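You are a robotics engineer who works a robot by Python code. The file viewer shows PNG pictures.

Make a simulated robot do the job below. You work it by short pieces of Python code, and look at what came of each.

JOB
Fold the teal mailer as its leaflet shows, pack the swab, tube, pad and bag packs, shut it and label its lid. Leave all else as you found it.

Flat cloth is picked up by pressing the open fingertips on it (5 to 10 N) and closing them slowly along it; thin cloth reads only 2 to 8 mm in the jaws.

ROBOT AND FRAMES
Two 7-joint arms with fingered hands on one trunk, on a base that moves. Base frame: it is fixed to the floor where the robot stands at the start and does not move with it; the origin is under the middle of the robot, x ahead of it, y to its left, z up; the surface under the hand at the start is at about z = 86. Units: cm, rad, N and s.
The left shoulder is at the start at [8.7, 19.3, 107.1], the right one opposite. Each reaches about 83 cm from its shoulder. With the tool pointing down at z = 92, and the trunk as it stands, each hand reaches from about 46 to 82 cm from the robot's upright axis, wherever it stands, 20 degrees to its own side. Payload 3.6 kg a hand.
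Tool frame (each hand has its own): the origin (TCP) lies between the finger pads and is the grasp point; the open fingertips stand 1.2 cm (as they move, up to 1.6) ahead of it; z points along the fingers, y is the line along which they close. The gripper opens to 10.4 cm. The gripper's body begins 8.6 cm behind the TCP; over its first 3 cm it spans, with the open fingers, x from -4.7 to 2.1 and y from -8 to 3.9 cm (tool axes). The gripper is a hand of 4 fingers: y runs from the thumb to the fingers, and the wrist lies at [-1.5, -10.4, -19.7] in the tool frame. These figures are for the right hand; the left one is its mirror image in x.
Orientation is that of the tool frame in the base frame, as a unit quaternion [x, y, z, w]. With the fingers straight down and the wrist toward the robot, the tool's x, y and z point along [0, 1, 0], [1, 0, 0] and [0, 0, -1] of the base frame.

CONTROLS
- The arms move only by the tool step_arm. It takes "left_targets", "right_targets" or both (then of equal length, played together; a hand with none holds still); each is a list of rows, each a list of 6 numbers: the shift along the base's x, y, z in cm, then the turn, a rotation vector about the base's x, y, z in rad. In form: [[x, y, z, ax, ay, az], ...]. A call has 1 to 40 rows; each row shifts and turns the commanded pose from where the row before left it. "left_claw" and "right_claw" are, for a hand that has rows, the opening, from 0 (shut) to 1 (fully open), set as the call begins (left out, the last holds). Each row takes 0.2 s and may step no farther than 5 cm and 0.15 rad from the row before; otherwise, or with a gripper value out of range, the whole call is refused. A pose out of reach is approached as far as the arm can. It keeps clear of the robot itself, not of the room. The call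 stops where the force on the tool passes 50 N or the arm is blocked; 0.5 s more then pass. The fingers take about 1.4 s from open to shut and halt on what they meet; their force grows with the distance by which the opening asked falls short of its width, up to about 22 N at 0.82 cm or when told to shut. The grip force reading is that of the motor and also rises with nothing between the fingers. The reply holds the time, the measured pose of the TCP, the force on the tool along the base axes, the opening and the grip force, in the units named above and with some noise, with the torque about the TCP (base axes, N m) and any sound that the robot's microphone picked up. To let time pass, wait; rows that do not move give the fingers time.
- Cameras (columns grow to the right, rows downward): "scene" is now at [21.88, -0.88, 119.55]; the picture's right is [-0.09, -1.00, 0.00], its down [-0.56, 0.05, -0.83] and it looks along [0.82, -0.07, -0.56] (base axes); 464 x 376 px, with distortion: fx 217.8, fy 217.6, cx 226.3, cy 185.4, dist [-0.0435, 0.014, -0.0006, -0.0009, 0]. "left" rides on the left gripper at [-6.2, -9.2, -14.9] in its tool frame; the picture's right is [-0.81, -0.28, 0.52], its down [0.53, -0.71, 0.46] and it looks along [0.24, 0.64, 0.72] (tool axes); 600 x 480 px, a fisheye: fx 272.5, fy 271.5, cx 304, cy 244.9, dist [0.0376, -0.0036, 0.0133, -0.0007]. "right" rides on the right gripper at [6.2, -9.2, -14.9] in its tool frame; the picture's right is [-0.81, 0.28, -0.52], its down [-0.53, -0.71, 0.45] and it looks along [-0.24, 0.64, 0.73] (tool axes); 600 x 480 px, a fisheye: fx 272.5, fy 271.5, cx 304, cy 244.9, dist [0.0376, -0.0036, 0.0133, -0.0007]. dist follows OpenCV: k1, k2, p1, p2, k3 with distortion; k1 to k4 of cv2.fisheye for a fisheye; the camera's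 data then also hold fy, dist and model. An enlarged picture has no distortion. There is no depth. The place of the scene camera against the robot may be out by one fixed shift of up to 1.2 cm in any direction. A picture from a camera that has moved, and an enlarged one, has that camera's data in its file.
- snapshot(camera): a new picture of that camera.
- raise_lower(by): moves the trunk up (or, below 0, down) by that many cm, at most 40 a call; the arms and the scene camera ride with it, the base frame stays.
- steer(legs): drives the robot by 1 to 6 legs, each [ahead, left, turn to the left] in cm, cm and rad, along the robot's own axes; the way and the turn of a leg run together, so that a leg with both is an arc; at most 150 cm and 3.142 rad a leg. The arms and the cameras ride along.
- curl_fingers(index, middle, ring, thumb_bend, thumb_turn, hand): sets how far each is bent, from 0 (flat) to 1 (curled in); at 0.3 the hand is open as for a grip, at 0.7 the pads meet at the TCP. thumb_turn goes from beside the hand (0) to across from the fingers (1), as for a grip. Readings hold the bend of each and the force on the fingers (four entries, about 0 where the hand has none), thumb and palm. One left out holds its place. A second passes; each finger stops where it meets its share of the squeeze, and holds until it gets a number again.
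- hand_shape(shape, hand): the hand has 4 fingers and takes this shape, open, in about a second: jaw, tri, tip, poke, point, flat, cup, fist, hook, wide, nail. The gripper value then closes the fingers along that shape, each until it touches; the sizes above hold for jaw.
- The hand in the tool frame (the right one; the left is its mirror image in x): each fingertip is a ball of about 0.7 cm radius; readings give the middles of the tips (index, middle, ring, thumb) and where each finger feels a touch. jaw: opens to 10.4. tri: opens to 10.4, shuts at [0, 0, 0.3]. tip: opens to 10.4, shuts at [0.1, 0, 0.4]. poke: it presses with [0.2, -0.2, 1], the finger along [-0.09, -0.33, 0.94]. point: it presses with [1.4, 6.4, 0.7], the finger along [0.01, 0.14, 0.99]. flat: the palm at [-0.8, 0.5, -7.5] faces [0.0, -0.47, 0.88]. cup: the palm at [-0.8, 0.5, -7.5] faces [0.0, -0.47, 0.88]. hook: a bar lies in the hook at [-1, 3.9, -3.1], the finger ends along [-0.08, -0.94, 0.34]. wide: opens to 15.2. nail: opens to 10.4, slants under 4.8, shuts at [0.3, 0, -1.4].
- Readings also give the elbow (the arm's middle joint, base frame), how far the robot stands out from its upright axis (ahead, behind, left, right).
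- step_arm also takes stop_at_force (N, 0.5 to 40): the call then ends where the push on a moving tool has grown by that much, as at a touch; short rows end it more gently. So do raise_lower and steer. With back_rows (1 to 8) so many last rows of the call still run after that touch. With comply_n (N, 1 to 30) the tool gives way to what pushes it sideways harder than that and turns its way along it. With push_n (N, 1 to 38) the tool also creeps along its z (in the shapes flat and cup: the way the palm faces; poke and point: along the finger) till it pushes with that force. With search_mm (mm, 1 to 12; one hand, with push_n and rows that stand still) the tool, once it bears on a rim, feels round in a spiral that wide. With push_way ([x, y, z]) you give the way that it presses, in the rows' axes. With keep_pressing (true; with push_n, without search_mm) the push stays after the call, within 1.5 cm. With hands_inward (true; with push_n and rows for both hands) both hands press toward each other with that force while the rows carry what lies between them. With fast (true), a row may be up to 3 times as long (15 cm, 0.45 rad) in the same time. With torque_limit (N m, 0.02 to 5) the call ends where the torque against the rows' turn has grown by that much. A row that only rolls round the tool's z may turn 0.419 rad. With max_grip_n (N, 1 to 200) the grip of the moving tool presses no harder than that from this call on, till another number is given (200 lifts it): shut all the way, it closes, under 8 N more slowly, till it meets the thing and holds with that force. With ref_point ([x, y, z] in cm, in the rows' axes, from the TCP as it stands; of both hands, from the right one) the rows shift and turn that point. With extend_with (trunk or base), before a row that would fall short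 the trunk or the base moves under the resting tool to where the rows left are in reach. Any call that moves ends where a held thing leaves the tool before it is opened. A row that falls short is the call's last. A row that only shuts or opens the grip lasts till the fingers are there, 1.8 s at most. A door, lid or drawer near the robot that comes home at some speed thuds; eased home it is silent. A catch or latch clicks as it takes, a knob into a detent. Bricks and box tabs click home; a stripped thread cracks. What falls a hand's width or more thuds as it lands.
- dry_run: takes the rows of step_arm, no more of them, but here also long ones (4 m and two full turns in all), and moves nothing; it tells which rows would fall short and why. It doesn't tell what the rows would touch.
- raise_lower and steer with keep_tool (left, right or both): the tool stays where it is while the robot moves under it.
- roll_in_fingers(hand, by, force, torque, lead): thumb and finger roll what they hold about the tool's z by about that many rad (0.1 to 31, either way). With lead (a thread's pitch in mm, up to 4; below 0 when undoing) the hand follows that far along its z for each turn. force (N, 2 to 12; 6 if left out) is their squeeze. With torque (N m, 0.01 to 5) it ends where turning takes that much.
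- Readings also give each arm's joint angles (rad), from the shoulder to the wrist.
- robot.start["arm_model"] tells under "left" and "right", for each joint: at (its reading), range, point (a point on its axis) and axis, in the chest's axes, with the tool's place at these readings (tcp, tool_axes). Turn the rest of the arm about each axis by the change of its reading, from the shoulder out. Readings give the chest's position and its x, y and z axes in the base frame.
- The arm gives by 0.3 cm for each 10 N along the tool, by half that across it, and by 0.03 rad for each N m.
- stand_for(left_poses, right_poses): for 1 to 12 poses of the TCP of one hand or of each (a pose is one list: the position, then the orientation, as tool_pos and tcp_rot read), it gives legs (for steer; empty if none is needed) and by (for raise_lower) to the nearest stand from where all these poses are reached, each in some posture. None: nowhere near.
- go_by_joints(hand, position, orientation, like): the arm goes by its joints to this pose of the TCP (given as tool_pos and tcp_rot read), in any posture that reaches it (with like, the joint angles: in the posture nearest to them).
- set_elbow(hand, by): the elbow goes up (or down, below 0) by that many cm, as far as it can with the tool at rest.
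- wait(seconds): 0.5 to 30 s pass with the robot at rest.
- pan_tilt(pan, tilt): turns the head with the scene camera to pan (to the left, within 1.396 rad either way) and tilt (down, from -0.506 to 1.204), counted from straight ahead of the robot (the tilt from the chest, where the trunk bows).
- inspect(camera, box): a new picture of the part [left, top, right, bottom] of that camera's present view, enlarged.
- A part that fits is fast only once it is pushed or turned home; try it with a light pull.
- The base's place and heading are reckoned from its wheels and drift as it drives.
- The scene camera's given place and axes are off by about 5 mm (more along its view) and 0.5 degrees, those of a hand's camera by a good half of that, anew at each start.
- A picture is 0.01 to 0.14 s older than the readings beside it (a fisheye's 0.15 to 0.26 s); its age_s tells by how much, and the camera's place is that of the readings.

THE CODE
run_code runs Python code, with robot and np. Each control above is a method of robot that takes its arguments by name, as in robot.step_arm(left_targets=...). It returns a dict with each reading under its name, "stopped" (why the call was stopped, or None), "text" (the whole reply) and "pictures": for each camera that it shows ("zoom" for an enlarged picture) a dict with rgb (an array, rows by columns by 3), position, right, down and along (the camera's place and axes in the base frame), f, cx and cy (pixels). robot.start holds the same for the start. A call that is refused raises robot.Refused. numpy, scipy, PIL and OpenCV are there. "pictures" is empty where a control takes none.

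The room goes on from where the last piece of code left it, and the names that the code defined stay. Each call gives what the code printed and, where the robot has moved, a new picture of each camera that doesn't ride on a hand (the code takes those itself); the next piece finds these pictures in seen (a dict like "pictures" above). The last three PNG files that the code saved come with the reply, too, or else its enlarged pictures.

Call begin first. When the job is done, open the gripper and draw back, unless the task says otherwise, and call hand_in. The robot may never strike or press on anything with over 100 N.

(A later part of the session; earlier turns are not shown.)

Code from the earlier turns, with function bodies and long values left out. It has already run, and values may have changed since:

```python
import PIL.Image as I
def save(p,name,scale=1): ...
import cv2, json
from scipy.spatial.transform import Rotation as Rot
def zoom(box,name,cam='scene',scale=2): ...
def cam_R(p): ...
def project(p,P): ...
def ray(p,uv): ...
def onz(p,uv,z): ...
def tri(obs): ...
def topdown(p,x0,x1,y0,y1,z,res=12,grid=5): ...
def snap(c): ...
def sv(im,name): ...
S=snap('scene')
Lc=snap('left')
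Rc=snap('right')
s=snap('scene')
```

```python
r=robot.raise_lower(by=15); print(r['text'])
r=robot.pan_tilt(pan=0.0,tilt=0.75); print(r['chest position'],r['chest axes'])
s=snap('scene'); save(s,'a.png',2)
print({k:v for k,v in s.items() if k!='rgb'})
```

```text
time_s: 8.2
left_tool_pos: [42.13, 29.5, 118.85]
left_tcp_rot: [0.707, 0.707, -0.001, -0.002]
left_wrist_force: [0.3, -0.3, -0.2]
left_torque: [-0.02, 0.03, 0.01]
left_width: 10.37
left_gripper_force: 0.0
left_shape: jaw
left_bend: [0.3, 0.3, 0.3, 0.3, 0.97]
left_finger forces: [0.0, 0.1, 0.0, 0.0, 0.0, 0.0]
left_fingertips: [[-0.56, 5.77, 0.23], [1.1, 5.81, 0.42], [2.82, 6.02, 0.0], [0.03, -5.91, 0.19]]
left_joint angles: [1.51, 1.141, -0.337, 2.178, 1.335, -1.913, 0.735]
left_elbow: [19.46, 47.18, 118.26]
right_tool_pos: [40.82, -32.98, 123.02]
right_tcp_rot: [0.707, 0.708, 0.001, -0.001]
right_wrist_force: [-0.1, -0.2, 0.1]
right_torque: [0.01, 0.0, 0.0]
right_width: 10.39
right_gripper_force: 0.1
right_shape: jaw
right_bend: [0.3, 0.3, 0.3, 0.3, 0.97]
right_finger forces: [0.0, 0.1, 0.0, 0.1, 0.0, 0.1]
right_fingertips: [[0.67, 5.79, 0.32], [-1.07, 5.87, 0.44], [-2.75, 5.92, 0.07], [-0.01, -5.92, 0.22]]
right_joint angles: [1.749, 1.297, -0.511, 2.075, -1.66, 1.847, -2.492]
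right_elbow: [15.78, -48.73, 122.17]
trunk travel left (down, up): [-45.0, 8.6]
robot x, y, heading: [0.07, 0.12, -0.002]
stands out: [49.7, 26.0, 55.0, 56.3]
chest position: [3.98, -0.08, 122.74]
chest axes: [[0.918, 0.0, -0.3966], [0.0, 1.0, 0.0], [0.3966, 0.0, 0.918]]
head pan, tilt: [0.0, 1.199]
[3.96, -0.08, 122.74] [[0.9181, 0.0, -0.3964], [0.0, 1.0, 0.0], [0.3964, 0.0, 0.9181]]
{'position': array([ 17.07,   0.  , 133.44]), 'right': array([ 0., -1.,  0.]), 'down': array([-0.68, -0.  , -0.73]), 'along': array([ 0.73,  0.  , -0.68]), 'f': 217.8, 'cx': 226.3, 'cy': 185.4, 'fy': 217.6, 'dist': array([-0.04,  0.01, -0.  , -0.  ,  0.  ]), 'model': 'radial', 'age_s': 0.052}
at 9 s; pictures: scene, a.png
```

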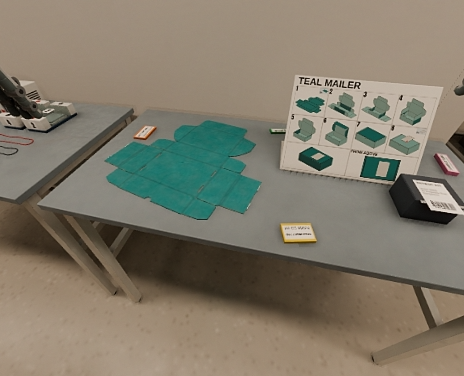

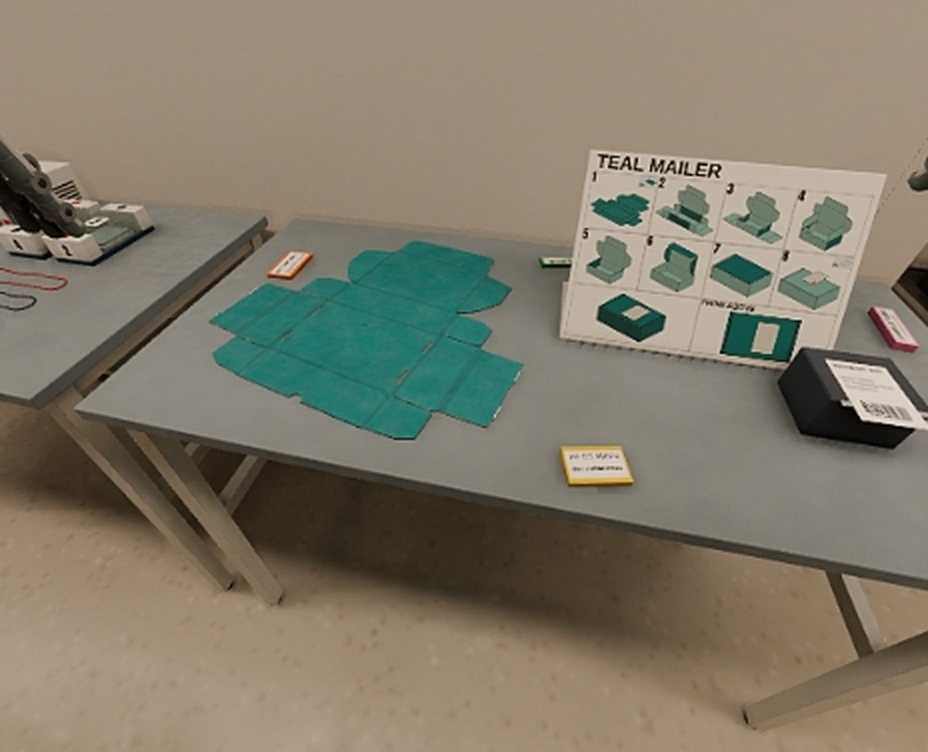

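```python
def Rz(a): return Rot.from_rotvec([0,0,a]).as_matrix()
class Fr:
    "planar frame: a ahead, b left"
    def __init__(s,x,y,th): s.o=np.array([x,y,0.]); s.th=th; s.R=Rz(th)
    def w(s,P): return np.asarray(P,float)@s.R.T+s.o
    def l(s,P): return (np.asarray(P,float)-s.o)@s.R
    def __repr__(s): return 'Fr(%.2f,%.2f,%.2f deg)'%(s.o[0],s.o[1],np.degrees(s.th))
W0=Fr(0,0,0)
def mosaic(F,x0,x1,y0,y1,z,res=14,cam='scene',tile=110,grid=5):
    base=snap(cam); H,Wd=base['rgb'].shape[:2]
    xs=x1-np.arange(int((x1-x0)*res))/res; ys=y1-np.arange(int((y1-y0)*res))/res
    X,Y=np.meshgrid(xs,ys,indexing='ij'); P=F.w(np.stack([X,Y,np.full_like(X,z)],-1))
    uv=project(base,P); ok=(uv[...,0]>=0)&(uv[...,0]<Wd)&(uv[...,1]>=0)&(uv[...,1]<H)
    out=np.zeros(X.shape+(3,),np.uint8)
    u0,v0=uv[ok].min(0); u1,v1=uv[ok].max(0)
    nu=int(np.ceil((u1-u0)/tile)); nv=int(np.ceil((v1-v0)/(tile*0.8)))
    for i in range(nu):
        for j in range(nv):
            a0,a1=u0+(u1-u0)*i/nu,u0+(u1-u0)*(i+1)/nu; b0,b1=v0+(v1-v0)*j/nv,v0+(v1-v0)*(j+1)/nv
            m=ok&(uv[...,0]>=a0)&(uv[...,0]<=a1)&(uv[...,1]>=b0)&(uv[...,1]<=b1)
            if not m.any(): continue
            z_=robot.inspect(camera=cam,box=[int(max(0,a0-6)),int(max(0,b0-6)),int(min(Wd,a1+6)),int(min(H,b1+6))])['pictures']['zoom']
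            q=project(z_,P).astype(np.float32); im=cv2.remap(z_['rgb'],q[...,0],q[...,1],cv2.INTER_CUBIC)
            out[m]=im[m]
    raw=out.copy()
    if grid:
        ov=out.copy()
        for x in np.arange(np.ceil(x0/grid)*grid,x1,grid):
            r_=int(round((x1-x)*res)); cv2.line(ov,(0,r_),(out.shape[1],r_),(255,255,0),1)
        for y in np.arange(np.ceil(y0/grid)*grid,y1,grid):
            c=int(round((y1-y)*res)); cv2.line(ov,(c,0),(c,out.shape[0]),(255,255,0),1)
        out=cv2.addWeighted(out,0.8,ov,0.2,0)
        for x in np.arange(np.ceil(x0/grid)*grid,x1,grid): cv2.putText(out,'%g'%x,(2,int(round((x1-x)*res))-2),0,0.4,(255,255,255),1)
        for y in np.arange(np.ceil(y0/grid)*grid,y1,grid): cv2.putText(out,'%g'%y,(int(round((y1-y)*res))+2,12),0,0.4,(255,255,255),1)
    return out,raw
import time
t=time.time()
m,_=mosaic(W0,25,120,-90,62,86,res=8,tile=160); sv(m,'a.png')
B=Fr(75,16.5,np.radians(-26.5))
m,_=mosaic(B,-18,40,-30,30,86.2,res=18); sv(m,'b.png')
print(time.time()-t)
```

```text
18.302051782608032
at 9 s; pictures: a.png, b.png
```

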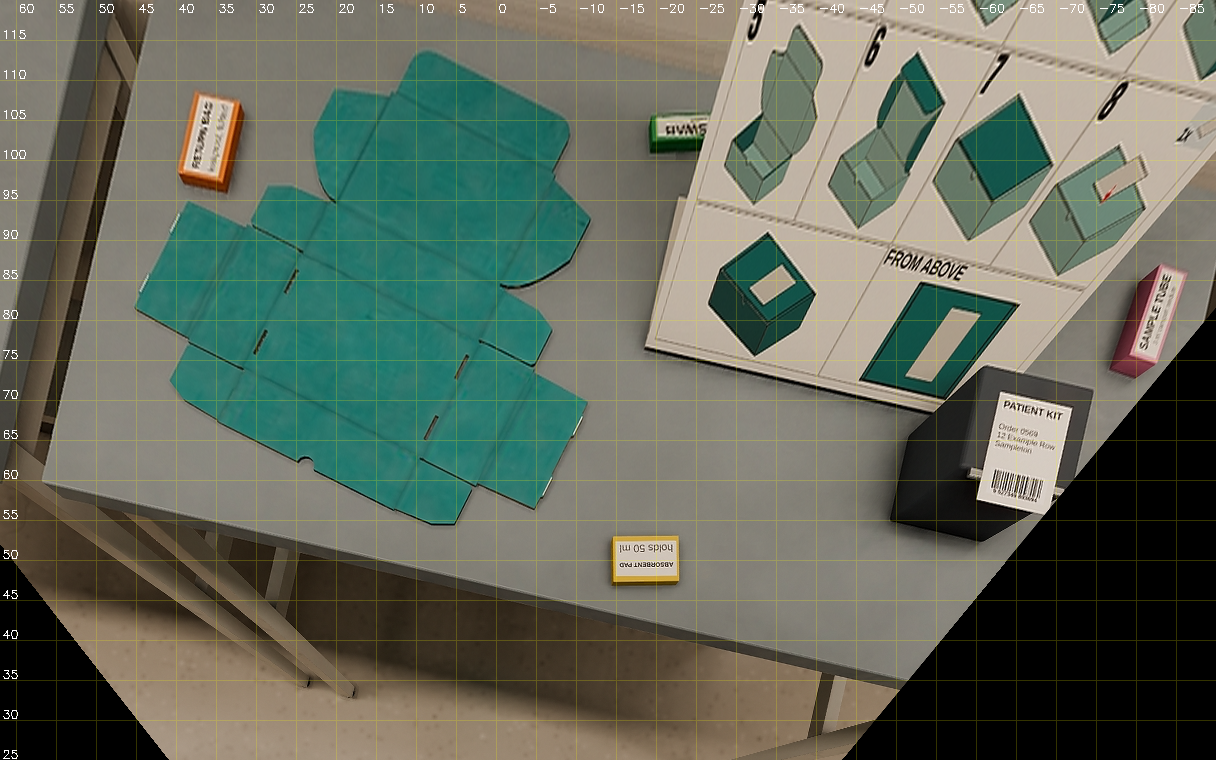

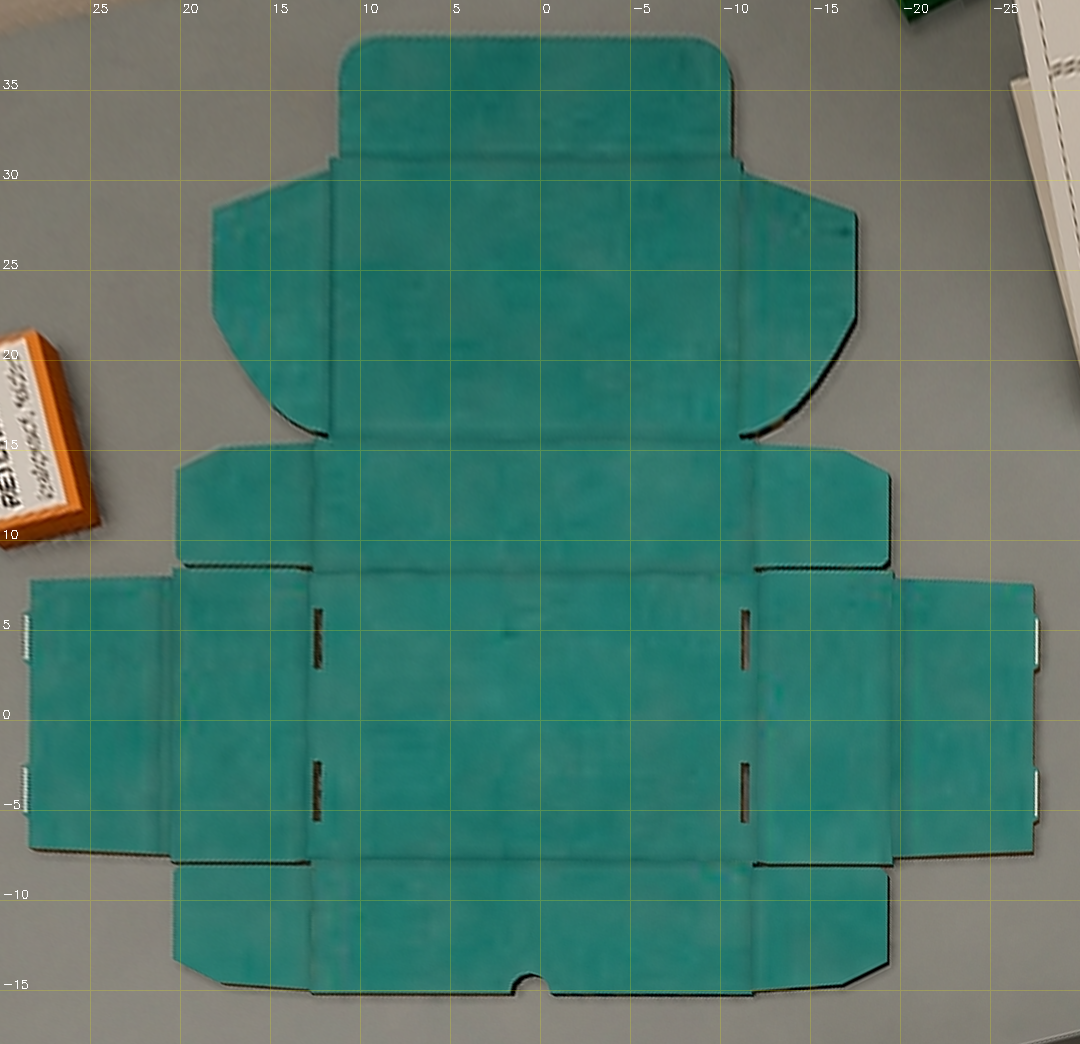

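```python
T=Fr(59.9,56.7,np.radians(-13.0))
AM=robot.start['arm_model']
def fk_chest(h,q):
    m=AM[h]; R=np.eye(3); t=np.zeros(3); pts=[]; axs=[]
    for i in range(7):
        ax=np.array(m['axis'][i]); ax=ax/np.linalg.norm(ax); p=np.array(m['point'][i])
        pts.append(R@p+t); axs.append(R@ax)
        Ri=Rot.from_rotvec(ax*(q[i]-m['at'][i])).as_matrix()
        t=R@(p-Ri@p)+t; R=R@Ri
    return R@np.array(m['tcp'])+t, R@np.array(m['tool_axes']).T, np.array(pts), np.array(axs)
def fk(h,q,st):
    C=np.array(st['chest axes']).T; c=np.array(st['chest position'])
    p,R,pts,axs=fk_chest(h,q); return C@p+c, C@R, pts@C.T+c, axs@C.T
ST=robot.wait(seconds=0.5)
for h in ['left','right']:
    p,R,pts,_=fk(h,ST[h+'_joint angles'],ST); print(p,ST[h+'_tool_pos'],Rot.from_matrix(R).as_quat()); print(pts)
r=robot.hand_shape(shape='nail',hand='left'); print(r['left_fingertips'],r['left_bend'],r['left_width'])
r=robot.step_arm(left_targets=[[0,0,0,0,0,0]]*5,left_claw=0.4); print(r['left_fingertips'],r['left_bend'],r['left_width'])
r=robot.pan_tilt(pan=0.8,tilt=0.45)
save(snap('scene'),'a.png',2); save(snap('left'),'b.png',1.5)
```

```text
[ 42.11  29.38 118.9 ] [42.1, 29.5, 118.89] [ 0.71  0.71 -0.   -0.  ]
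[[  5.79  12.38 121.95]
 [  5.79  19.18 121.95]
 [  9.25  27.7  120.19]
 [ 19.35  47.18 118.14]
 [ 24.7   43.29 125.19]
 [ 31.71  30.9  138.65]
 [ 35.01  30.89 134.25]]
[ 40.89 -32.99 123.07] [40.85, -32.96, 123.0] [ 0.71  0.71  0.   -0.  ]
[[  5.79 -12.54 121.95]
 [  5.79 -19.34 121.95]
 [  8.27 -28.35 121.37]
 [ 15.97 -48.98 122.21]
 [ 21.67 -45.9  129.4 ]
 [ 30.38 -34.55 142.76]
 [ 33.71 -34.53 138.38]]
[[0.02, 5.81, 0.17], [0.89, -0.28, -4.16], [2.5, -0.69, -5.22], [0.03, -5.91, 0.19]] [0.31, 0.9, 0.93, 0.3, 0.97] 9.78
[[-0.15, 2.77, -1.46], [0.89, -0.38, -4.7], [2.45, -0.73, -5.5], [-0.12, -2.85, -1.46]] [0.64, 0.93, 0.95, 0.41, 1.0] 4.2
at 15 s; pictures: scene, a.png, b.png
```

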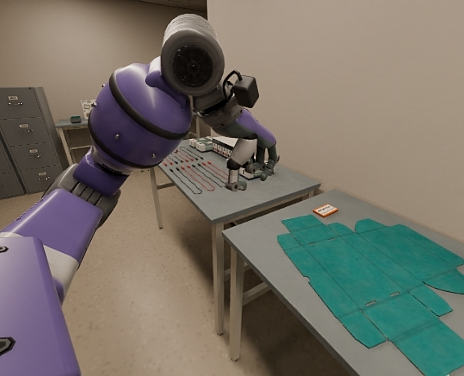

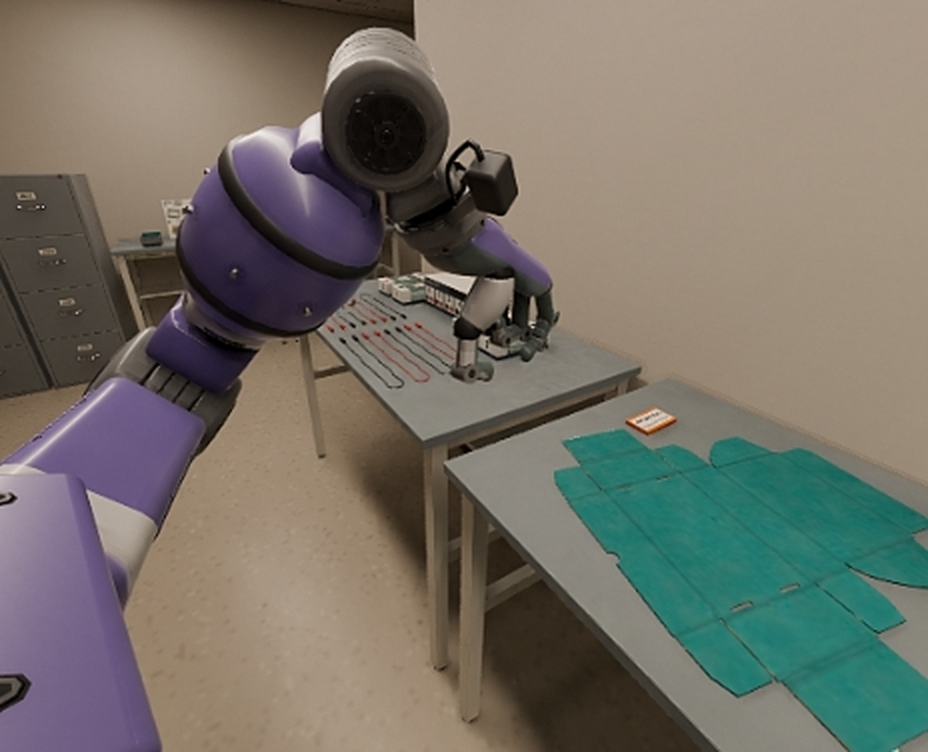

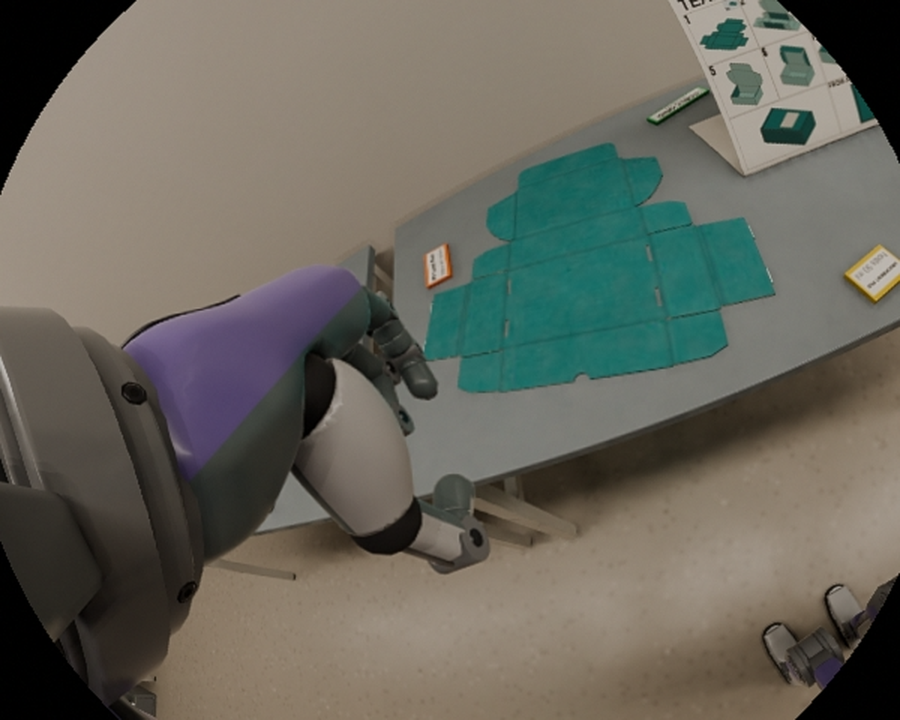

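```python
zoom([215,125,295,200],'a.png')
zoom([220,180,350,390],'b.png',cam='left',scale=1.5)
```

```text
at 15 s; pictures: a.png, b.png
```

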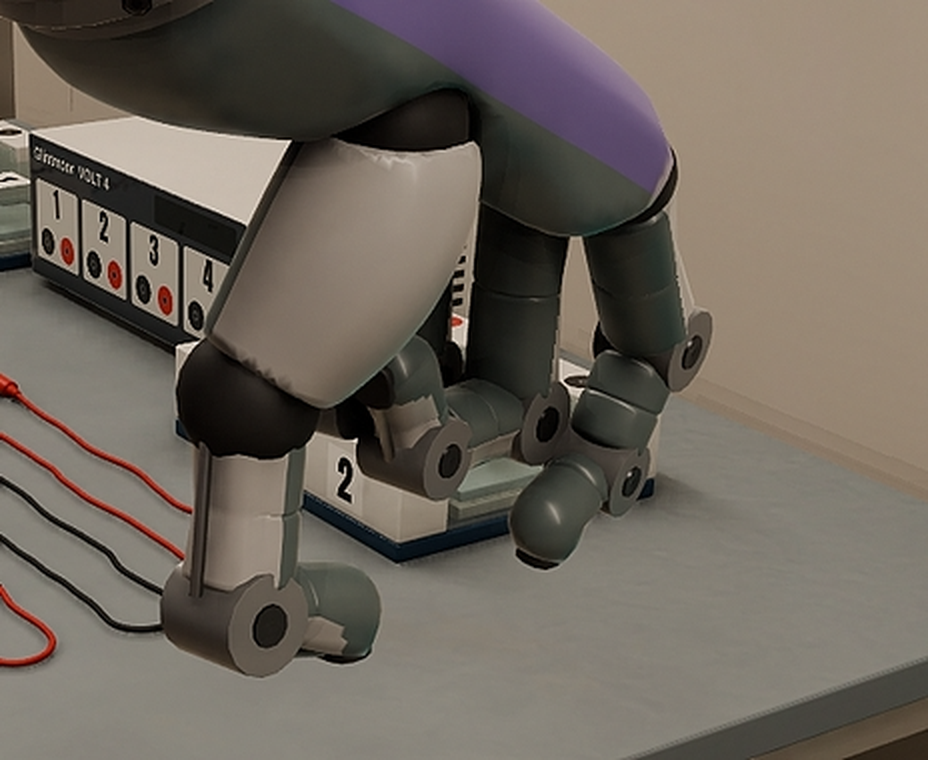

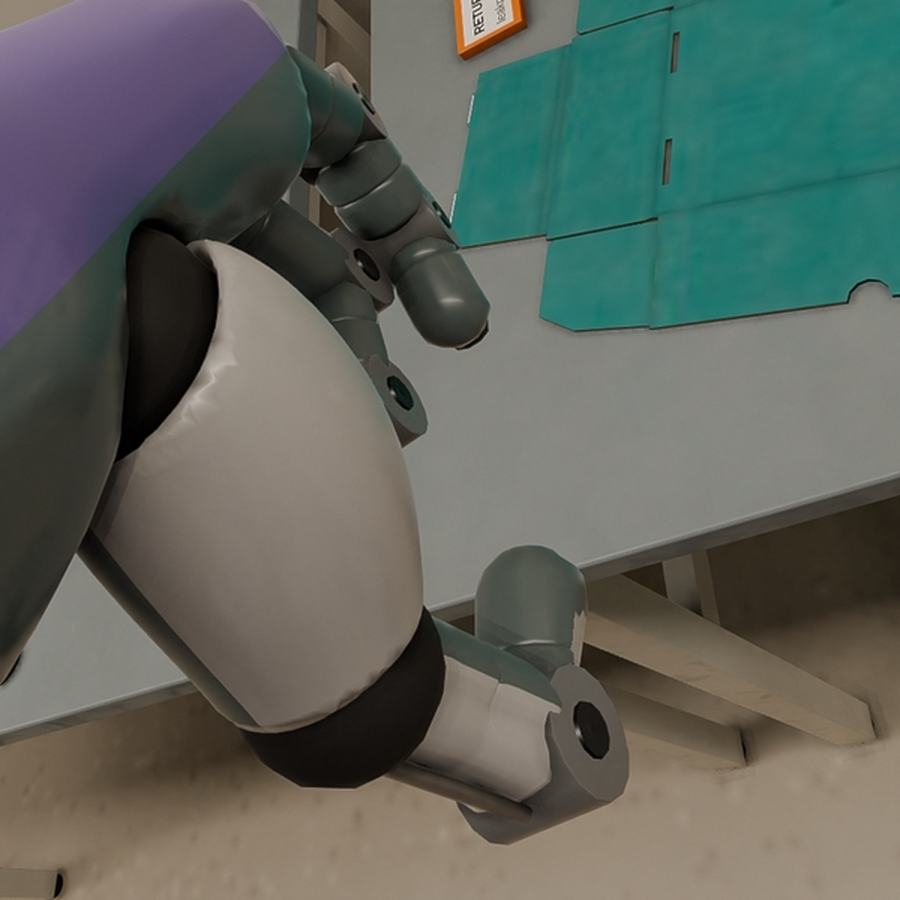

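```python
from scipy.optimize import least_squares
R0=np.array([[0,1,0],[1,0,0],[0,0,-1.]]).T
def Rx(a): return Rot.from_rotvec([a,0,0]).as_matrix()
def Ry(a): return Rot.from_rotvec([0,a,0]).as_matrix()
rad=np.radians
def ori(yaw=0,pitch=0,roll=0,F=None):
    "deg. pitch>0: fingers point forward; roll>0: fingers point to +b(left); yaw about vertical"
    R=Rz(rad(yaw))@Rx(rad(roll))@Ry(-rad(pitch))@R0
    return R if F is None else F.R@R
def ik(h,p,R,st,q0=None,n=4):
    C=np.array(st['chest axes']).T; c=np.array(st['chest position'])
    pc=C.T@(np.array(p)-c); Rc_=C.T@R
    lo,hi=np.array(AM[h]['range']).T; best=None
    q0=np.array(st[h+'_joint angles']) if q0 is None else np.array(q0)
    q=np.clip(q0,lo+.03,hi-.03)
    for it in range(60):
        pp,RR,pts,axs=fk_chest(h,q)
        e=np.r_[(pc-pp)/20,Rot.from_matrix(Rc_@RR.T).as_rotvec()]
        if np.linalg.norm(e)<1e-3 and it>15: break
        J=np.r_[np.cross(axs,pp-pts).T/20,axs.T]
        mid=(lo+hi)/2; g=-((q-mid)/(hi-lo)*2)**5*0.3
        Jp=J.T@np.linalg.inv(J@J.T+1e-3*np.eye(6))
        dq=Jp@e+(np.eye(7)-Jp@J)@g*(it<45)
        dq*=min(1,0.3/np.abs(dq).max()); q=np.clip(q+dq,lo+.02,hi-.02)
    return q,np.linalg.norm(e),np.min(np.minimum(q-lo,hi-q))
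ST=robot.wait(seconds=0.5)
for h,sg in [('left',1),('right',-1)]:
  for pitch in [0,30,60]:
    print(h,'pitch',pitch)
    for x in [38,46,55,65,75]:
        row=[]
        for yaw in [45,0,-45,-90,-120]:
            q,e,mg=ik(h,[x,sg*10,89],ori(sg*yaw,pitch),ST); row.append('%5.2f'%mg if e<0.01 else '  -  ')
        print(x,row)
```

```text
left pitch 0
38 [' 0.02', ' 0.09', ' 0.18', ' 0.47', ' 0.53']
46 [' 0.03', ' 0.35', ' 0.47', ' 0.70', ' 0.47']
55 [' 0.16', ' 0.61', ' 0.86', ' 0.64', ' 0.37']
65 [' 0.41', ' 0.79', ' 0.80', '  -  ', '  -  ']
75 ['  -  ', '  -  ', '  -  ', '  -  ', '  -  ']
left pitch 30
38 [' 0.34', ' 0.07', ' 0.20', ' 0.67', ' 0.37']
46 [' 0.32', ' 0.25', ' 0.43', ' 0.70', ' 0.24']
55 [' 0.28', ' 0.53', ' 0.76', ' 0.57', '  -  ']
65 [' 0.35', ' 0.84', ' 0.97', '  -  ', '  -  ']
75 ['  -  ', ' 0.65', '  -  ', '  -  ', '  -  ']
left pitch 60
38 [' 0.33', ' 0.39', ' 0.51', ' 0.43', ' 0.03']
46 [' 0.35', ' 0.52', ' 0.70', ' 0.38', '  -  ']
55 [' 0.31', ' 0.75', ' 1.00', '  -  ', '  -  ']
65 [' 0.29', ' 0.67', ' 0.97', '  -  ', '  -  ']
75 ['  -  ', ' 0.53', '  -  ', '  -  ', '  -  ']
right pitch 0
38 [' 0.25', ' 0.09', ' 0.18', '  -  ', '  -  ']
46 [' 0.30', ' 0.23', ' 0.31', '  -  ', '  -  ']
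55 [' 0.42', ' 0.36', ' 0.06', '  -  ', '  -  ']
65 [' 0.61', ' 0.55', '  -  ', '  -  ', '  -  ']
75 ['  -  ', '  -  ', '  -  ', '  -  ', '  -  ']
right pitch 30
38 [' 0.07', '  -  ', ' 0.05', '  -  ', '  -  ']
46 [' 0.09', '  -  ', ' 0.20', '  -  ', '  -  ']
55 [' 0.20', '  -  ', ' 0.36', '  -  ', '  -  ']
65 [' 0.37', '  -  ', '  -  ', '  -  ', '  -  ']
75 ['  -  ', '  -  ', '  -  ', '  -  ', '  -  ']
right pitch 60
38 ['  -  ', '  -  ', '  -  ', '  -  ', '  -  ']
46 ['  -  ', '  -  ', ' 0.11', ' 0.67', '  -  ']
55 ['  -  ', '  -  ', ' 0.21', '  -  ', '  -  ']
65 [' 0.12', '  -  ', ' 0.31', '  -  ', '  -  ']
75 ['  -  ', '  -  ', '  -  ', '  -  ', '  -  ']
at 15 s; pictures: scene
```

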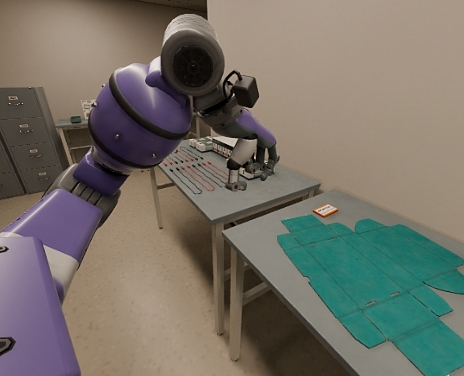

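```python
LAST={'r':ST}
def keep(r):
    LAST['r']=r; return r
def cur(h):
    r=LAST['r']; return np.array(r[h+'_tool_pos'],float), Rot.from_quat(r[h+'_tcp_rot']).as_matrix()
def tips(h,r=None):
    r=r or LAST['r']; p=np.array(r[h+'_tool_pos']); R=Rot.from_quat(r[h+'_tcp_rot']).as_matrix()
    return p+np.array(r[h+'_fingertips'])@R.T
def brief(r=None,F=None,hs=('left','right')):
    r=r or LAST['r']; F=F or T
    for h in hs:
        print(h[0].upper(),'tcp',F.l(r[h+'_tool_pos']),'F',np.array(r[h+'_wrist_force'])@F.R,'w',r[h+'_width'],'ff',r[h+'_finger forces'],'q',np.array(r[h+'_joint angles']))
    if r.get('stopped'): print('STOPPED:',r['stopped'])
    for k in r:
        if 'sound' in k or 'heard' in k or 'short' in k: print(k,r[k])
def seg_rows(p0,Ra,p1,Rb,n):
    d=(np.array(p1)-np.array(p0))/n; w=Rot.from_matrix(Rb@Ra.T).as_rotvec()/n
    return [list(d)+list(w)]*n
def nrows(p0,Ra,p1,Rb,step,astep):
    return max(1,int(np.ceil(np.linalg.norm(np.array(p1)-np.array(p0))/step)),int(np.ceil(np.linalg.norm(Rot.from_matrix(Rb@Ra.T).as_rotvec())/astep)))
def plan(L=None,R=None,step=3.0,astep=0.12):
    "L,R: lists of (pos,Rot) waypoints in base frame, equal length if both"
    ws={h:w for h,w in (('left',L),('right',R)) if w is not None}
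    st={h:cur(h) for h in ws}; rows={h:[] for h in ws}
    for i in range(len(next(iter(ws.values())))):
        tg={h:(st[h][0] if ws[h][i][0] is None else np.array(ws[h][i][0],float), st[h][1] if ws[h][i][1] is None else ws[h][i][1]) for h in ws}
        n=max(nrows(*st[h],*tg[h],step,astep) for h in ws)
        for h in ws: rows[h]+=seg_rows(*st[h],*tg[h],n); st[h]=tg[h]
    return rows
def run_rows(rows,**kw):
    n=len(next(iter(rows.values())))
    for i in range(0,n,40):
        r=keep(robot.step_arm(**{h+'_targets':[[float(x) for x in row] for row in rows[h][i:i+40]] for h in rows},**kw))
        if r['stopped']: print('STOPPED:',r['stopped']); break
    extra(r)
    return r
KNOWN=set(ST.keys())
def extra(r):
    for k in r:
        if k not in KNOWN and 'allow a turn' not in k: print('  >>',k,':',r[k])
def go(L=None,R=None,step=3.0,astep=0.12,**kw):
    if isinstance(L,tuple): L=[L]
    if isinstance(R,tuple): R=[R]
    return run_rows(plan(L,R,step,astep),**kw)
def dry(L=None,R=None):
    if isinstance(L,tuple): L=[L]
    if isinstance(R,tuple): R=[R]
    rows=plan(L,R,50,1.0); r=robot.dry_run(**{h+'_targets':[[float(x) for x in row] for row in rows[h]] for h in rows}); return r['text']
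def goto_base(F,a,b,th=0):
    x,y,hd=LAST['r']['robot x, y, heading']; tgt=F.w([a,b,0]); d=Rz(-hd)@(tgt-np.array([x,y,0])); dth=F.th+th-hd
    legs=[[0,0,float(dth)]] if abs(dth)>0.005 else []
    d=Rz(-dth)@d if legs else d
    r=keep(robot.steer(legs=legs+[[float(d[0]),float(d[1]),0]]))
    x,y,hd=r['robot x, y, heading']; print('base at',F.l([x,y,0])[:2],np.degrees(hd-F.th),r['stopped']); return r
keep(robot.hand_shape(shape='jaw',hand='left'))
print(T.l([0,0,0]))
r=goto_base(T,-38,-35)
r=keep(robot.pan_tilt(pan=0,tilt=0.8)); brief(); print(r['stands out'])
```

```text
[-45.61 -68.72   0.  ]
base at [-38.16 -35.16] 0.2230411685826426 None
L tcp [  3.96  -5.32 118.94] F [0.69 0.57 0.1 ] w 9.84 ff [0.0, 0.0, 0.1, 0.1, 0.0, 0.0] q [ 1.51  1.14 -0.34  2.18  1.33 -1.91  0.73]
R tcp [  2.77 -67.71 123.08] F [-0.31  0.03 -0.3 ] w 10.39 ff [0.1, 0.0, 0.0, 0.0, 0.1, 0.1] q [ 1.75  1.29 -0.51  2.07 -1.66  1.85 -2.49]
[49.7, 26.0, 55.0, 56.3]
at 23 s; pictures: scene
```

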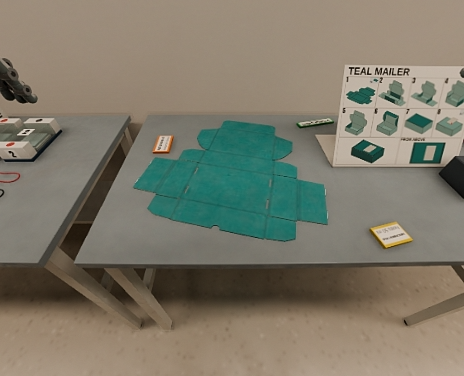

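```python
m,_=mosaic(T,-6,68,-100,4,86.1,res=11,tile=170); sv(m,'a.png')
ST=LAST['r']
qf=np.array(ST['right_joint angles']); qf[4]+=np.pi; qf[5]*=-1; qf[6]+=np.pi
print(qf, fk('right',qf,ST)[0], ST['right_tool_pos'])
for pitch in [0,30,60]:
    print('pitch',pitch)
    for x in [38,46,55,65,75]:
        row=[]
        for yaw in [45,0,-45,-90,-120]:
            q,e,mg=ik('right',T.w([x-38,-45,89]),ori(-yaw,pitch,F=T),ST,q0=qf); row.append('%5.2f'%mg if e<0.01 else '  -  ')
        print(x,row)
```

```text
[ 1.75  1.29 -0.51  2.07  1.48 -1.85  0.65] [ 47.27 -10.03 123.06] [47.37, -9.9, 123.08]
pitch 0
38 [' 0.02', ' 0.09', ' 0.19', ' 0.47', ' 0.60']
46 [' 0.08', ' 0.36', ' 0.48', ' 0.78', ' 0.51']
55 [' 0.21', ' 0.65', ' 0.86', ' 0.69', ' 0.39']
65 [' 0.44', ' 0.82', ' 0.82', '  -  ', '  -  ']
75 ['  -  ', '  -  ', '  -  ', '  -  ', '  -  ']
pitch 30
38 [' 0.33', ' 0.07', ' 0.20', ' 0.65', ' 0.51']
46 [' 0.33', ' 0.26', ' 0.44', ' 0.82', ' 0.29']
55 [' 0.27', ' 0.53', ' 0.76', ' 0.62', '  -  ']
65 [' 0.33', ' 0.90', ' 1.03', '  -  ', '  -  ']
75 ['  -  ', ' 0.67', '  -  ', '  -  ', '  -  ']
pitch 60
38 [' 0.33', ' 0.40', ' 0.36', ' 0.55', ' 0.15']
46 [' 0.34', ' 0.53', ' 0.13', ' 0.49', '  -  ']
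55 [' 0.31', ' 0.75', ' 0.94', '  -  ', '  -  ']
65 [' 0.29', ' 0.78', ' 0.96', '  -  ', '  -  ']
75 ['  -  ', ' 0.56', '  -  ', '  -  ', '  -  ']
at 23 s; pictures: a.png
```

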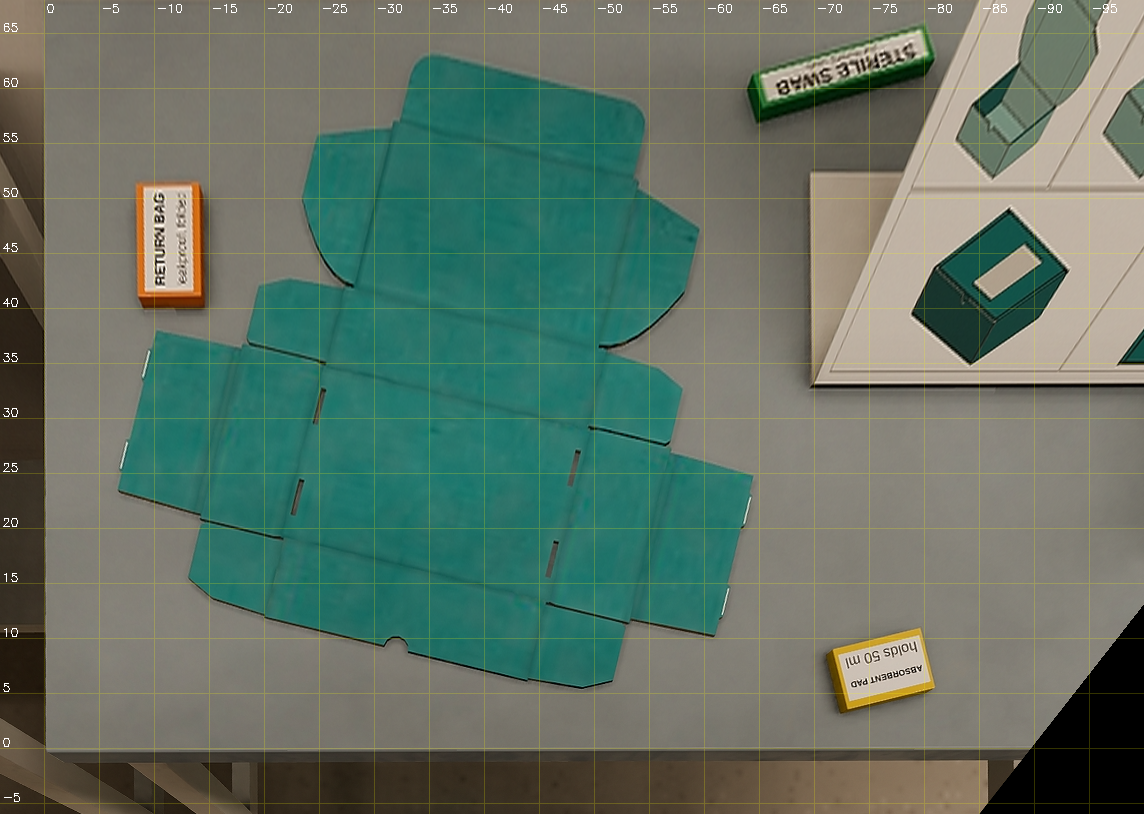

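```python
def quat(R): return [float(x) for x in Rot.from_matrix(R).as_quat()]
p=T.w([10,-62,112]); R=ori(20,20,F=T)
q,e,mg=ik('right',p,R,ST,q0=qf); print(q,e,mg)
try:
    r=keep(robot.go_by_joints(hand='right',position=[float(x) for x in p],orientation=quat(R),like=[float(x) for x in q])); extra(r)
except robot.Refused as ex: print('refused',ex)
brief()
```

```text
[ 1.25  1.52 -0.64  2.24  1.26 -0.83  0.49] 8.745023287811292e-05 0.27602496587419845
L tcp [  3.96  -5.33 118.94] F [-0.1  -0.43  0.2 ] w 9.84 ff [0.1, 0.0, 0.1, 0.0, 0.0, 0.0] q [ 1.51  1.14 -0.33  2.18  1.33 -1.91  0.73]
R tcp [  9.97 -61.98 111.98] F [-0.28 -0.58  0.  ] w 10.4 ff [0.0, 0.1, 0.0, 0.0, 0.0, 0.0] q [ 1.2   1.53 -0.59  2.24  1.26 -0.83  0.49]
at 27 s; pictures: scene
```

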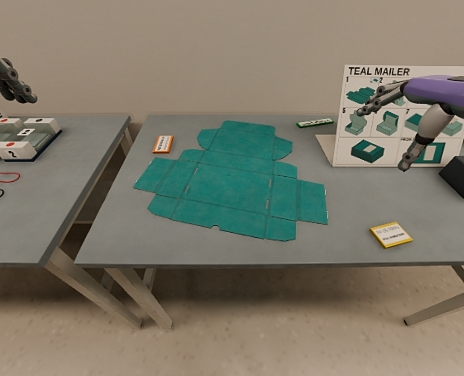

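```python
def sub(F,a,b,deg):
    o=F.w([a,b,0]); return Fr(o[0],o[1],F.th+rad(deg))
r=goto_base(T,-34,-35.5)
B=sub(T,24.15,-35.6,-13.6)
r=go(L=(B.w([0,9.5,93]),ori(-25,10,F=B)),R=(B.w([0,-9.5,93]),ori(35,10,F=B)),left_claw=0,right_claw=0)
brief(); print(r['left_fingertips'],r['right_fingertips'])
save(snap('scene'),'a.png',2)
```

```text
base at [-33.83 -35.18] 0.16574538906956024 None
L tcp [ 26.64 -26.36  92.62] F [0.27 0.16 0.  ] w 4.95 ff [0.0, 0.1, 0.1, 0.0, 0.0, 0.0] q [ 1.23  0.56 -0.79  1.58  0.93 -1.02  0.  ]
R tcp [ 22.03 -44.79  92.9 ] F [ 0.56  0.23 -0.2 ] w 2.03 ff [0.0, 0.1, 0.0, 0.1, 0.0, 0.1] q [ 1.21  0.71 -0.94  1.9   0.6  -1.1   0.63]
[[-0.61, 5.64, 0.36], [1.05, 1.62, 0.46], [2.7, 1.59, -0.04], [0.06, -2.79, 0.36]] [[0.59, 1.41, 0.47], [-1.17, 1.58, 0.41], [-2.81, 1.47, 0.01], [0.14, -2.08, 0.28]]
at 31 s; pictures: scene, a.png
```

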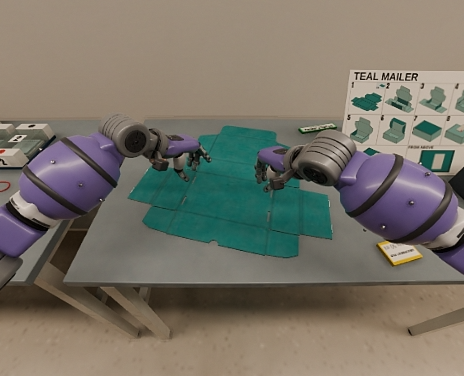

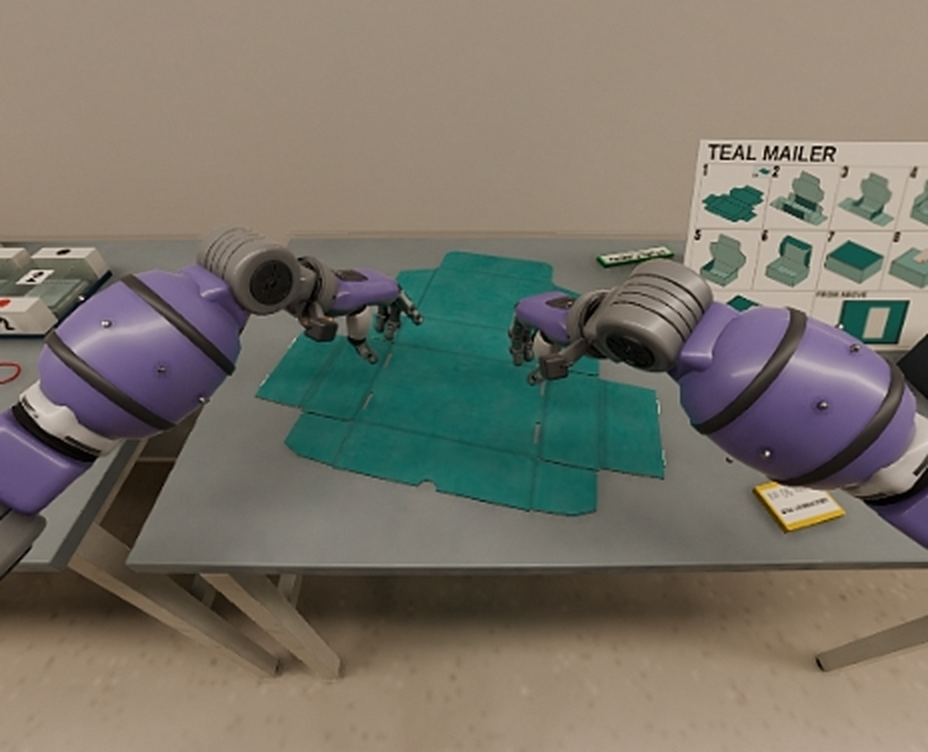

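```python
r=keep(robot.wait(seconds=1.5)); print(r['text'])
```

```text
time_s: 35.0
left_tool_pos: [79.89, 25.01, 92.62]
left_tcp_rot: [0.941, 0.327, 0.027, 0.079]
left_wrist_force: [-0.2, 0.8, 0.8]
left_mean force: [-0.01, -0.01, -0.05]
left_torque: [-0.02, 0.0, 0.03]
left_width: 0.91
left_gripper_force: 0.1
left_shape: jaw
left_bend: [0.51, 0.71, 0.71, 0.72, 1.0]
left_finger forces: [0.0, 0.0, 0.0, 0.0, 0.1, 0.0]
left_fingertips: [[-0.61, 3.24, 0.42], [1.05, 0.32, 0.32], [2.75, 0.33, -0.03], [-0.04, -0.59, 0.36]]
left_joint angles: [1.225, 0.565, -0.789, 1.581, 0.93, -1.018, 0.003]
left_elbow: [53.26, 57.19, 104.35]
right_tool_pos: [71.25, 8.1, 92.93]
right_tcp_rot: [0.649, 0.756, 0.068, 0.055]
right_wrist_force: [-0.3, -1.1, 0.2]
right_mean force: [-0.12, 0.07, -0.26]
right_torque: [-0.01, -0.02, -0.03]
right_width: 0.0
right_gripper_force: 21.7
right_shape: jaw
right_bend: [0.7, 0.72, 0.71, 0.73, 1.0]
right_finger forces: [0.0, 0.0, 0.1, 0.0, 0.0, 0.0]
right_fingertips: [[0.68, 0.3, 0.42], [-0.97, 0.11, 0.29], [-2.73, 0.46, -0.06], [-0.09, -0.18, 0.12]]
right_joint angles: [1.206, 0.71, -0.941, 1.901, 0.597, -1.103, 0.632]
right_elbow: [34.95, -12.47, 105.32]
trunk travel left (down, up): [-44.9, 8.7]
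robot x, y, heading: [19.04, 30.02, -0.224]
stands out: [65.5, 26.0, 42.1, 45.4]
chest position: [22.79, 29.11, 122.79]
chest axes: [[0.8945, -0.2051, -0.3971], [0.2235, 0.9747, 0.0], [0.3871, -0.0888, 0.9178]]
head pan, tilt: [0.0, 0.799]
at 35 s; pictures: scene
```

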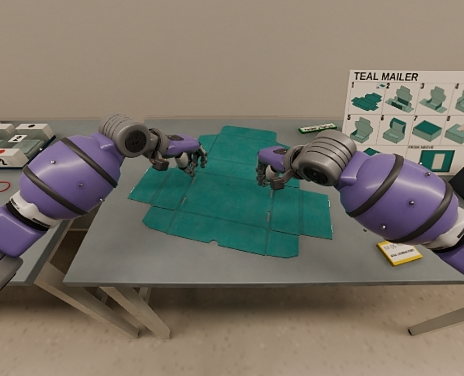

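```python
Z6=[0,0,0,0,0,0]
def claw(l=None,r_=None,n=1,**kw):
    a={}
    if l is not None: a.update(left_targets=[Z6]*n,left_claw=l)
    if r_ is not None: a.update(right_targets=[Z6]*n,right_claw=r_)
    r=keep(robot.step_arm(**a,**kw)); extra(r); return r
KNOWN|= {'left_mean force','right_mean force'}
r=claw(0.5,0.5); print(r['left_fingertips'],r['right_fingertips'])
r=claw(0.1,0.1); r=keep(robot.wait(seconds=1)); print(r['left_fingertips'],r['right_fingertips'])
def rel(h,d,F=None,**kw):
    p,R=cur(h); d=np.array(d,float); d=d if F is None else F.R@d
    return go(**{h[0].upper():(p+d,R)},**kw)
for h in ['left','right']:
    r=rel(h,[0,0,-6.5],step=0.5,stop_at_force=3)
    brief(hs=[h]); print(T.l(tips(h)))
```

```text
[[-0.64, 3.35, 0.41], [1.04, 3.33, 0.43], [2.84, 3.31, 0.03], [0.11, -3.33, 0.31]] [[0.67, 3.31, 0.4], [-1.15, 3.31, 0.44], [-2.67, 3.44, 0.0], [0.03, -3.39, 0.3]]
[[-0.63, 1.29, 0.39], [1.1, 1.26, 0.39], [2.79, 1.31, 0.11], [0.02, -1.29, 0.31]] [[0.6, 1.22, 0.38], [-1.12, 1.25, 0.33], [-2.7, 1.33, 0.12], [0.01, -1.26, 0.32]]
STOPPED: stopped in row 12 (left hand): the force on the tool changed by as much as was asked; the commanded pose now lies on the row's line, as far along as the tool got
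  >> left_touch : [None, None, None, [-0.22, -1.62, 1.24]]
  >> stopped in row 12 (left hand) : the force on the tool changed by as much as was asked; the commanded pose now lies on the row's line, as far along as the tool got
L tcp [ 26.5  -26.37  87.78] F [0.13 0.75 0.5 ] w 1.08 ff [0.0, 0.0, 0.0, 0.0, 0.5, 0.1] q [ 1.16  0.54 -0.81  1.5   0.91 -0.91 -0.06]
STOPPED: stopped in row 12 (left hand): the force on the tool changed by as much as was asked; the commanded pose now lies on the row's line, as far along as the tool got
[[ 27.15 -27.7   87.61]
 [ 28.21 -26.33  87.6 ]
 [ 29.27 -25.01  87.89]
 [ 25.56 -25.6   87.26]]
STOPPED: stopped in row 12 (right hand): the force on the tool changed by as much as was asked; the commanded pose now lies on the row's line, as far along as the tool got
  >> stopped in row 12 (right hand) : the force on the tool changed by as much as was asked; the commanded pose now lies on the row's line, as far along as the tool got
R tcp [ 22.   -44.8   87.75] F [0.01 0.41 0.1 ] w 1.12 ff [0.1, 0.0, 0.0, 0.0, 0.2, 0.0] q [ 1.12  0.69 -0.96  1.82  0.51 -0.99  0.62]
STOPPED: stopped in row 12 (right hand): the force on the tool changed by as much as was asked; the commanded pose now lies on the row's line, as far along as the tool got
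[[ 22.96 -43.77  87.59]
 [ 23.61 -45.36  87.63]
 [ 24.24 -46.81  87.85]
 [ 20.89 -45.23  87.22]]
at 45 s; pictures: scene
```

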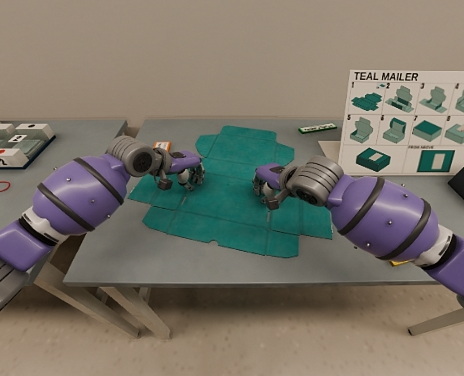

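```python
def brief(r=None,F=None,hs=('left','right')):
    r=r or LAST['r']; F=F or T
    for h in hs:
        f=r.get(h+'_mean force',r[h+'_wrist_force'])
        print(h[0].upper(),'tcp',F.l(r[h+'_tool_pos']),'F',np.array(f)@F.R,'w',r[h+'_width'],'ff',r[h+'_finger forces'],'q',np.array(r[h+'_joint angles']))
def extra(r):
    for k in r:
        if k not in KNOWN and 'allow a turn' not in k and not k.startswith('stopped'): print('  >>',k,':',r[k])
r=keep(robot.step_arm(left_targets=[[0,0,-.2,0,0,0],Z6,Z6,Z6],right_targets=[[0,0,-.2,0,0,0],Z6,Z6,Z6])); brief()
def carry(F0,F1,n=6):
    "waypoints for both hands that ride with a planar frame moving F0->F1"
    out={}
    for h in ['left','right']:
        p,R=cur(h); pl=F0.l(p); Rl=F0.R.T@R; w=[]
        for k in range(1,n+1):
            s=k/n; o=F0.o+(F1.o-F0.o)*s; Fk=Fr(o[0],o[1],F0.th+(F1.th-F0.th)*s); w.append((Fk.w(pl),Fk.R@Rl))
        out[h]=w
    return out
B1=sub(T,19.5,-35.5,0)
w=carry(B,B1,8); r=go(L=w['left'],R=w['right']); brief()
```

```text
L tcp [ 26.39 -26.21  87.74] F [-0.33  0.19  3.04] w 1.17 ff [0.1, 0.0, 0.1, 0.1, 3.4, 0.0] q [ 1.15  0.55 -0.81  1.51  0.91 -0.91 -0.06]
R tcp [ 21.97 -44.79  87.76] F [-0.88 -0.6   3.47] w 0.95 ff [0.0, 0.0, 0.0, 0.0, 4.3, 0.1] q [ 1.11  0.69 -0.96  1.82  0.51 -0.99  0.62]
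  >> left_touch : [None, None, None, [-0.4, -1.6, 1.17]]
  >> right_touch : [None, None, None, [0.42, -1.63, 1.21]]
L tcp [ 19.49 -25.82  87.61] F [ 0.57 -0.69  2.2 ] w 1.29 ff [0.0, 0.1, 0.1, 0.0, 2.2, 0.0] q [ 0.92  0.62 -0.73  1.91  0.5  -1.07  0.43]
R tcp [ 19.75 -44.83  87.82] F [2.58 0.39 4.6 ] w 1.03 ff [0.0, 0.1, 0.1, 0.1, 4.5, 0.0] q [ 1.14  0.79 -1.01  1.85  0.75 -0.83  0.36]
at 48 s; pictures: scene
```

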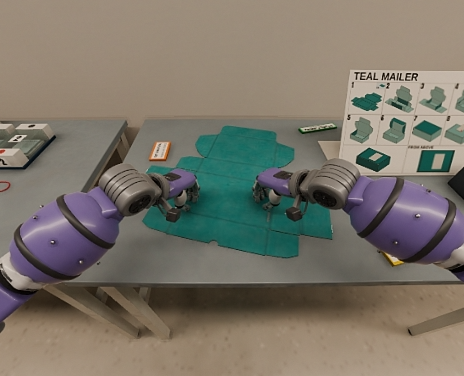

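```python
pl,Rl=cur('left'); pr,Rr=cur('right')
go(L=(pl+[0,0,10],Rl),R=(pr+[0,0,10],Rr))
SH={}
for s in ['flat','point','poke','hook','tip','cup']:
    r=keep(robot.hand_shape(shape=s,hand='right')); r=keep(robot.wait(seconds=1.0))
    SH[s]=np.array(r['right_fingertips']); print(s,r['right_fingertips'],r['right_bend'])
    if s in('flat','point','poke'):
        zoom([230,110,340,200],'%s.png'%s,scale=1.5)
```

```text
flat [[1.27, 9.66, -2.52], [-1.14, 10.63, -2.02], [-3.15, 9.78, -2.44], [4.1, 5.68, -4.66]] [0.0, 0.0, 0.0, 0.32, 0.0]
point [[1.35, 6.31, 0.01], [-1.0, -0.74, -5.68], [-2.49, -0.89, -6.37], [1.77, 3.09, -2.61]] [0.29, 1.0, 1.0, 1.0, 0.87]
poke [[0.23, 0.02, 0.34], [-0.9, -0.46, -4.61], [-2.5, -0.7, -5.49], [0.56, -0.27, -4.13]] [0.71, 0.93, 0.95, 1.0, 1.0]
hook [[0.84, 3.25, -1.72], [-1.1, 3.7, -1.04], [-2.95, 3.24, -1.47], [4.91, 4.8, -4.06]] [0.59, 0.53, 0.57, 0.77, 0.14]
tip [[-0.04, 5.8, 0.24], [-0.91, -0.36, -4.7], [-2.53, -0.64, -5.5], [0.13, -5.87, 0.13]] [0.3, 0.93, 0.95, 0.35, 0.97]
cup [[1.93, 9.88, -2.85], [-1.01, 10.86, -2.42], [-3.84, 9.96, -2.59], [5.34, 3.98, -3.56]] [0.0, 0.0, 0.0, 0.76, 0.25]
at 63 s; pictures: scene, flat.png, point.png, poke.png
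```

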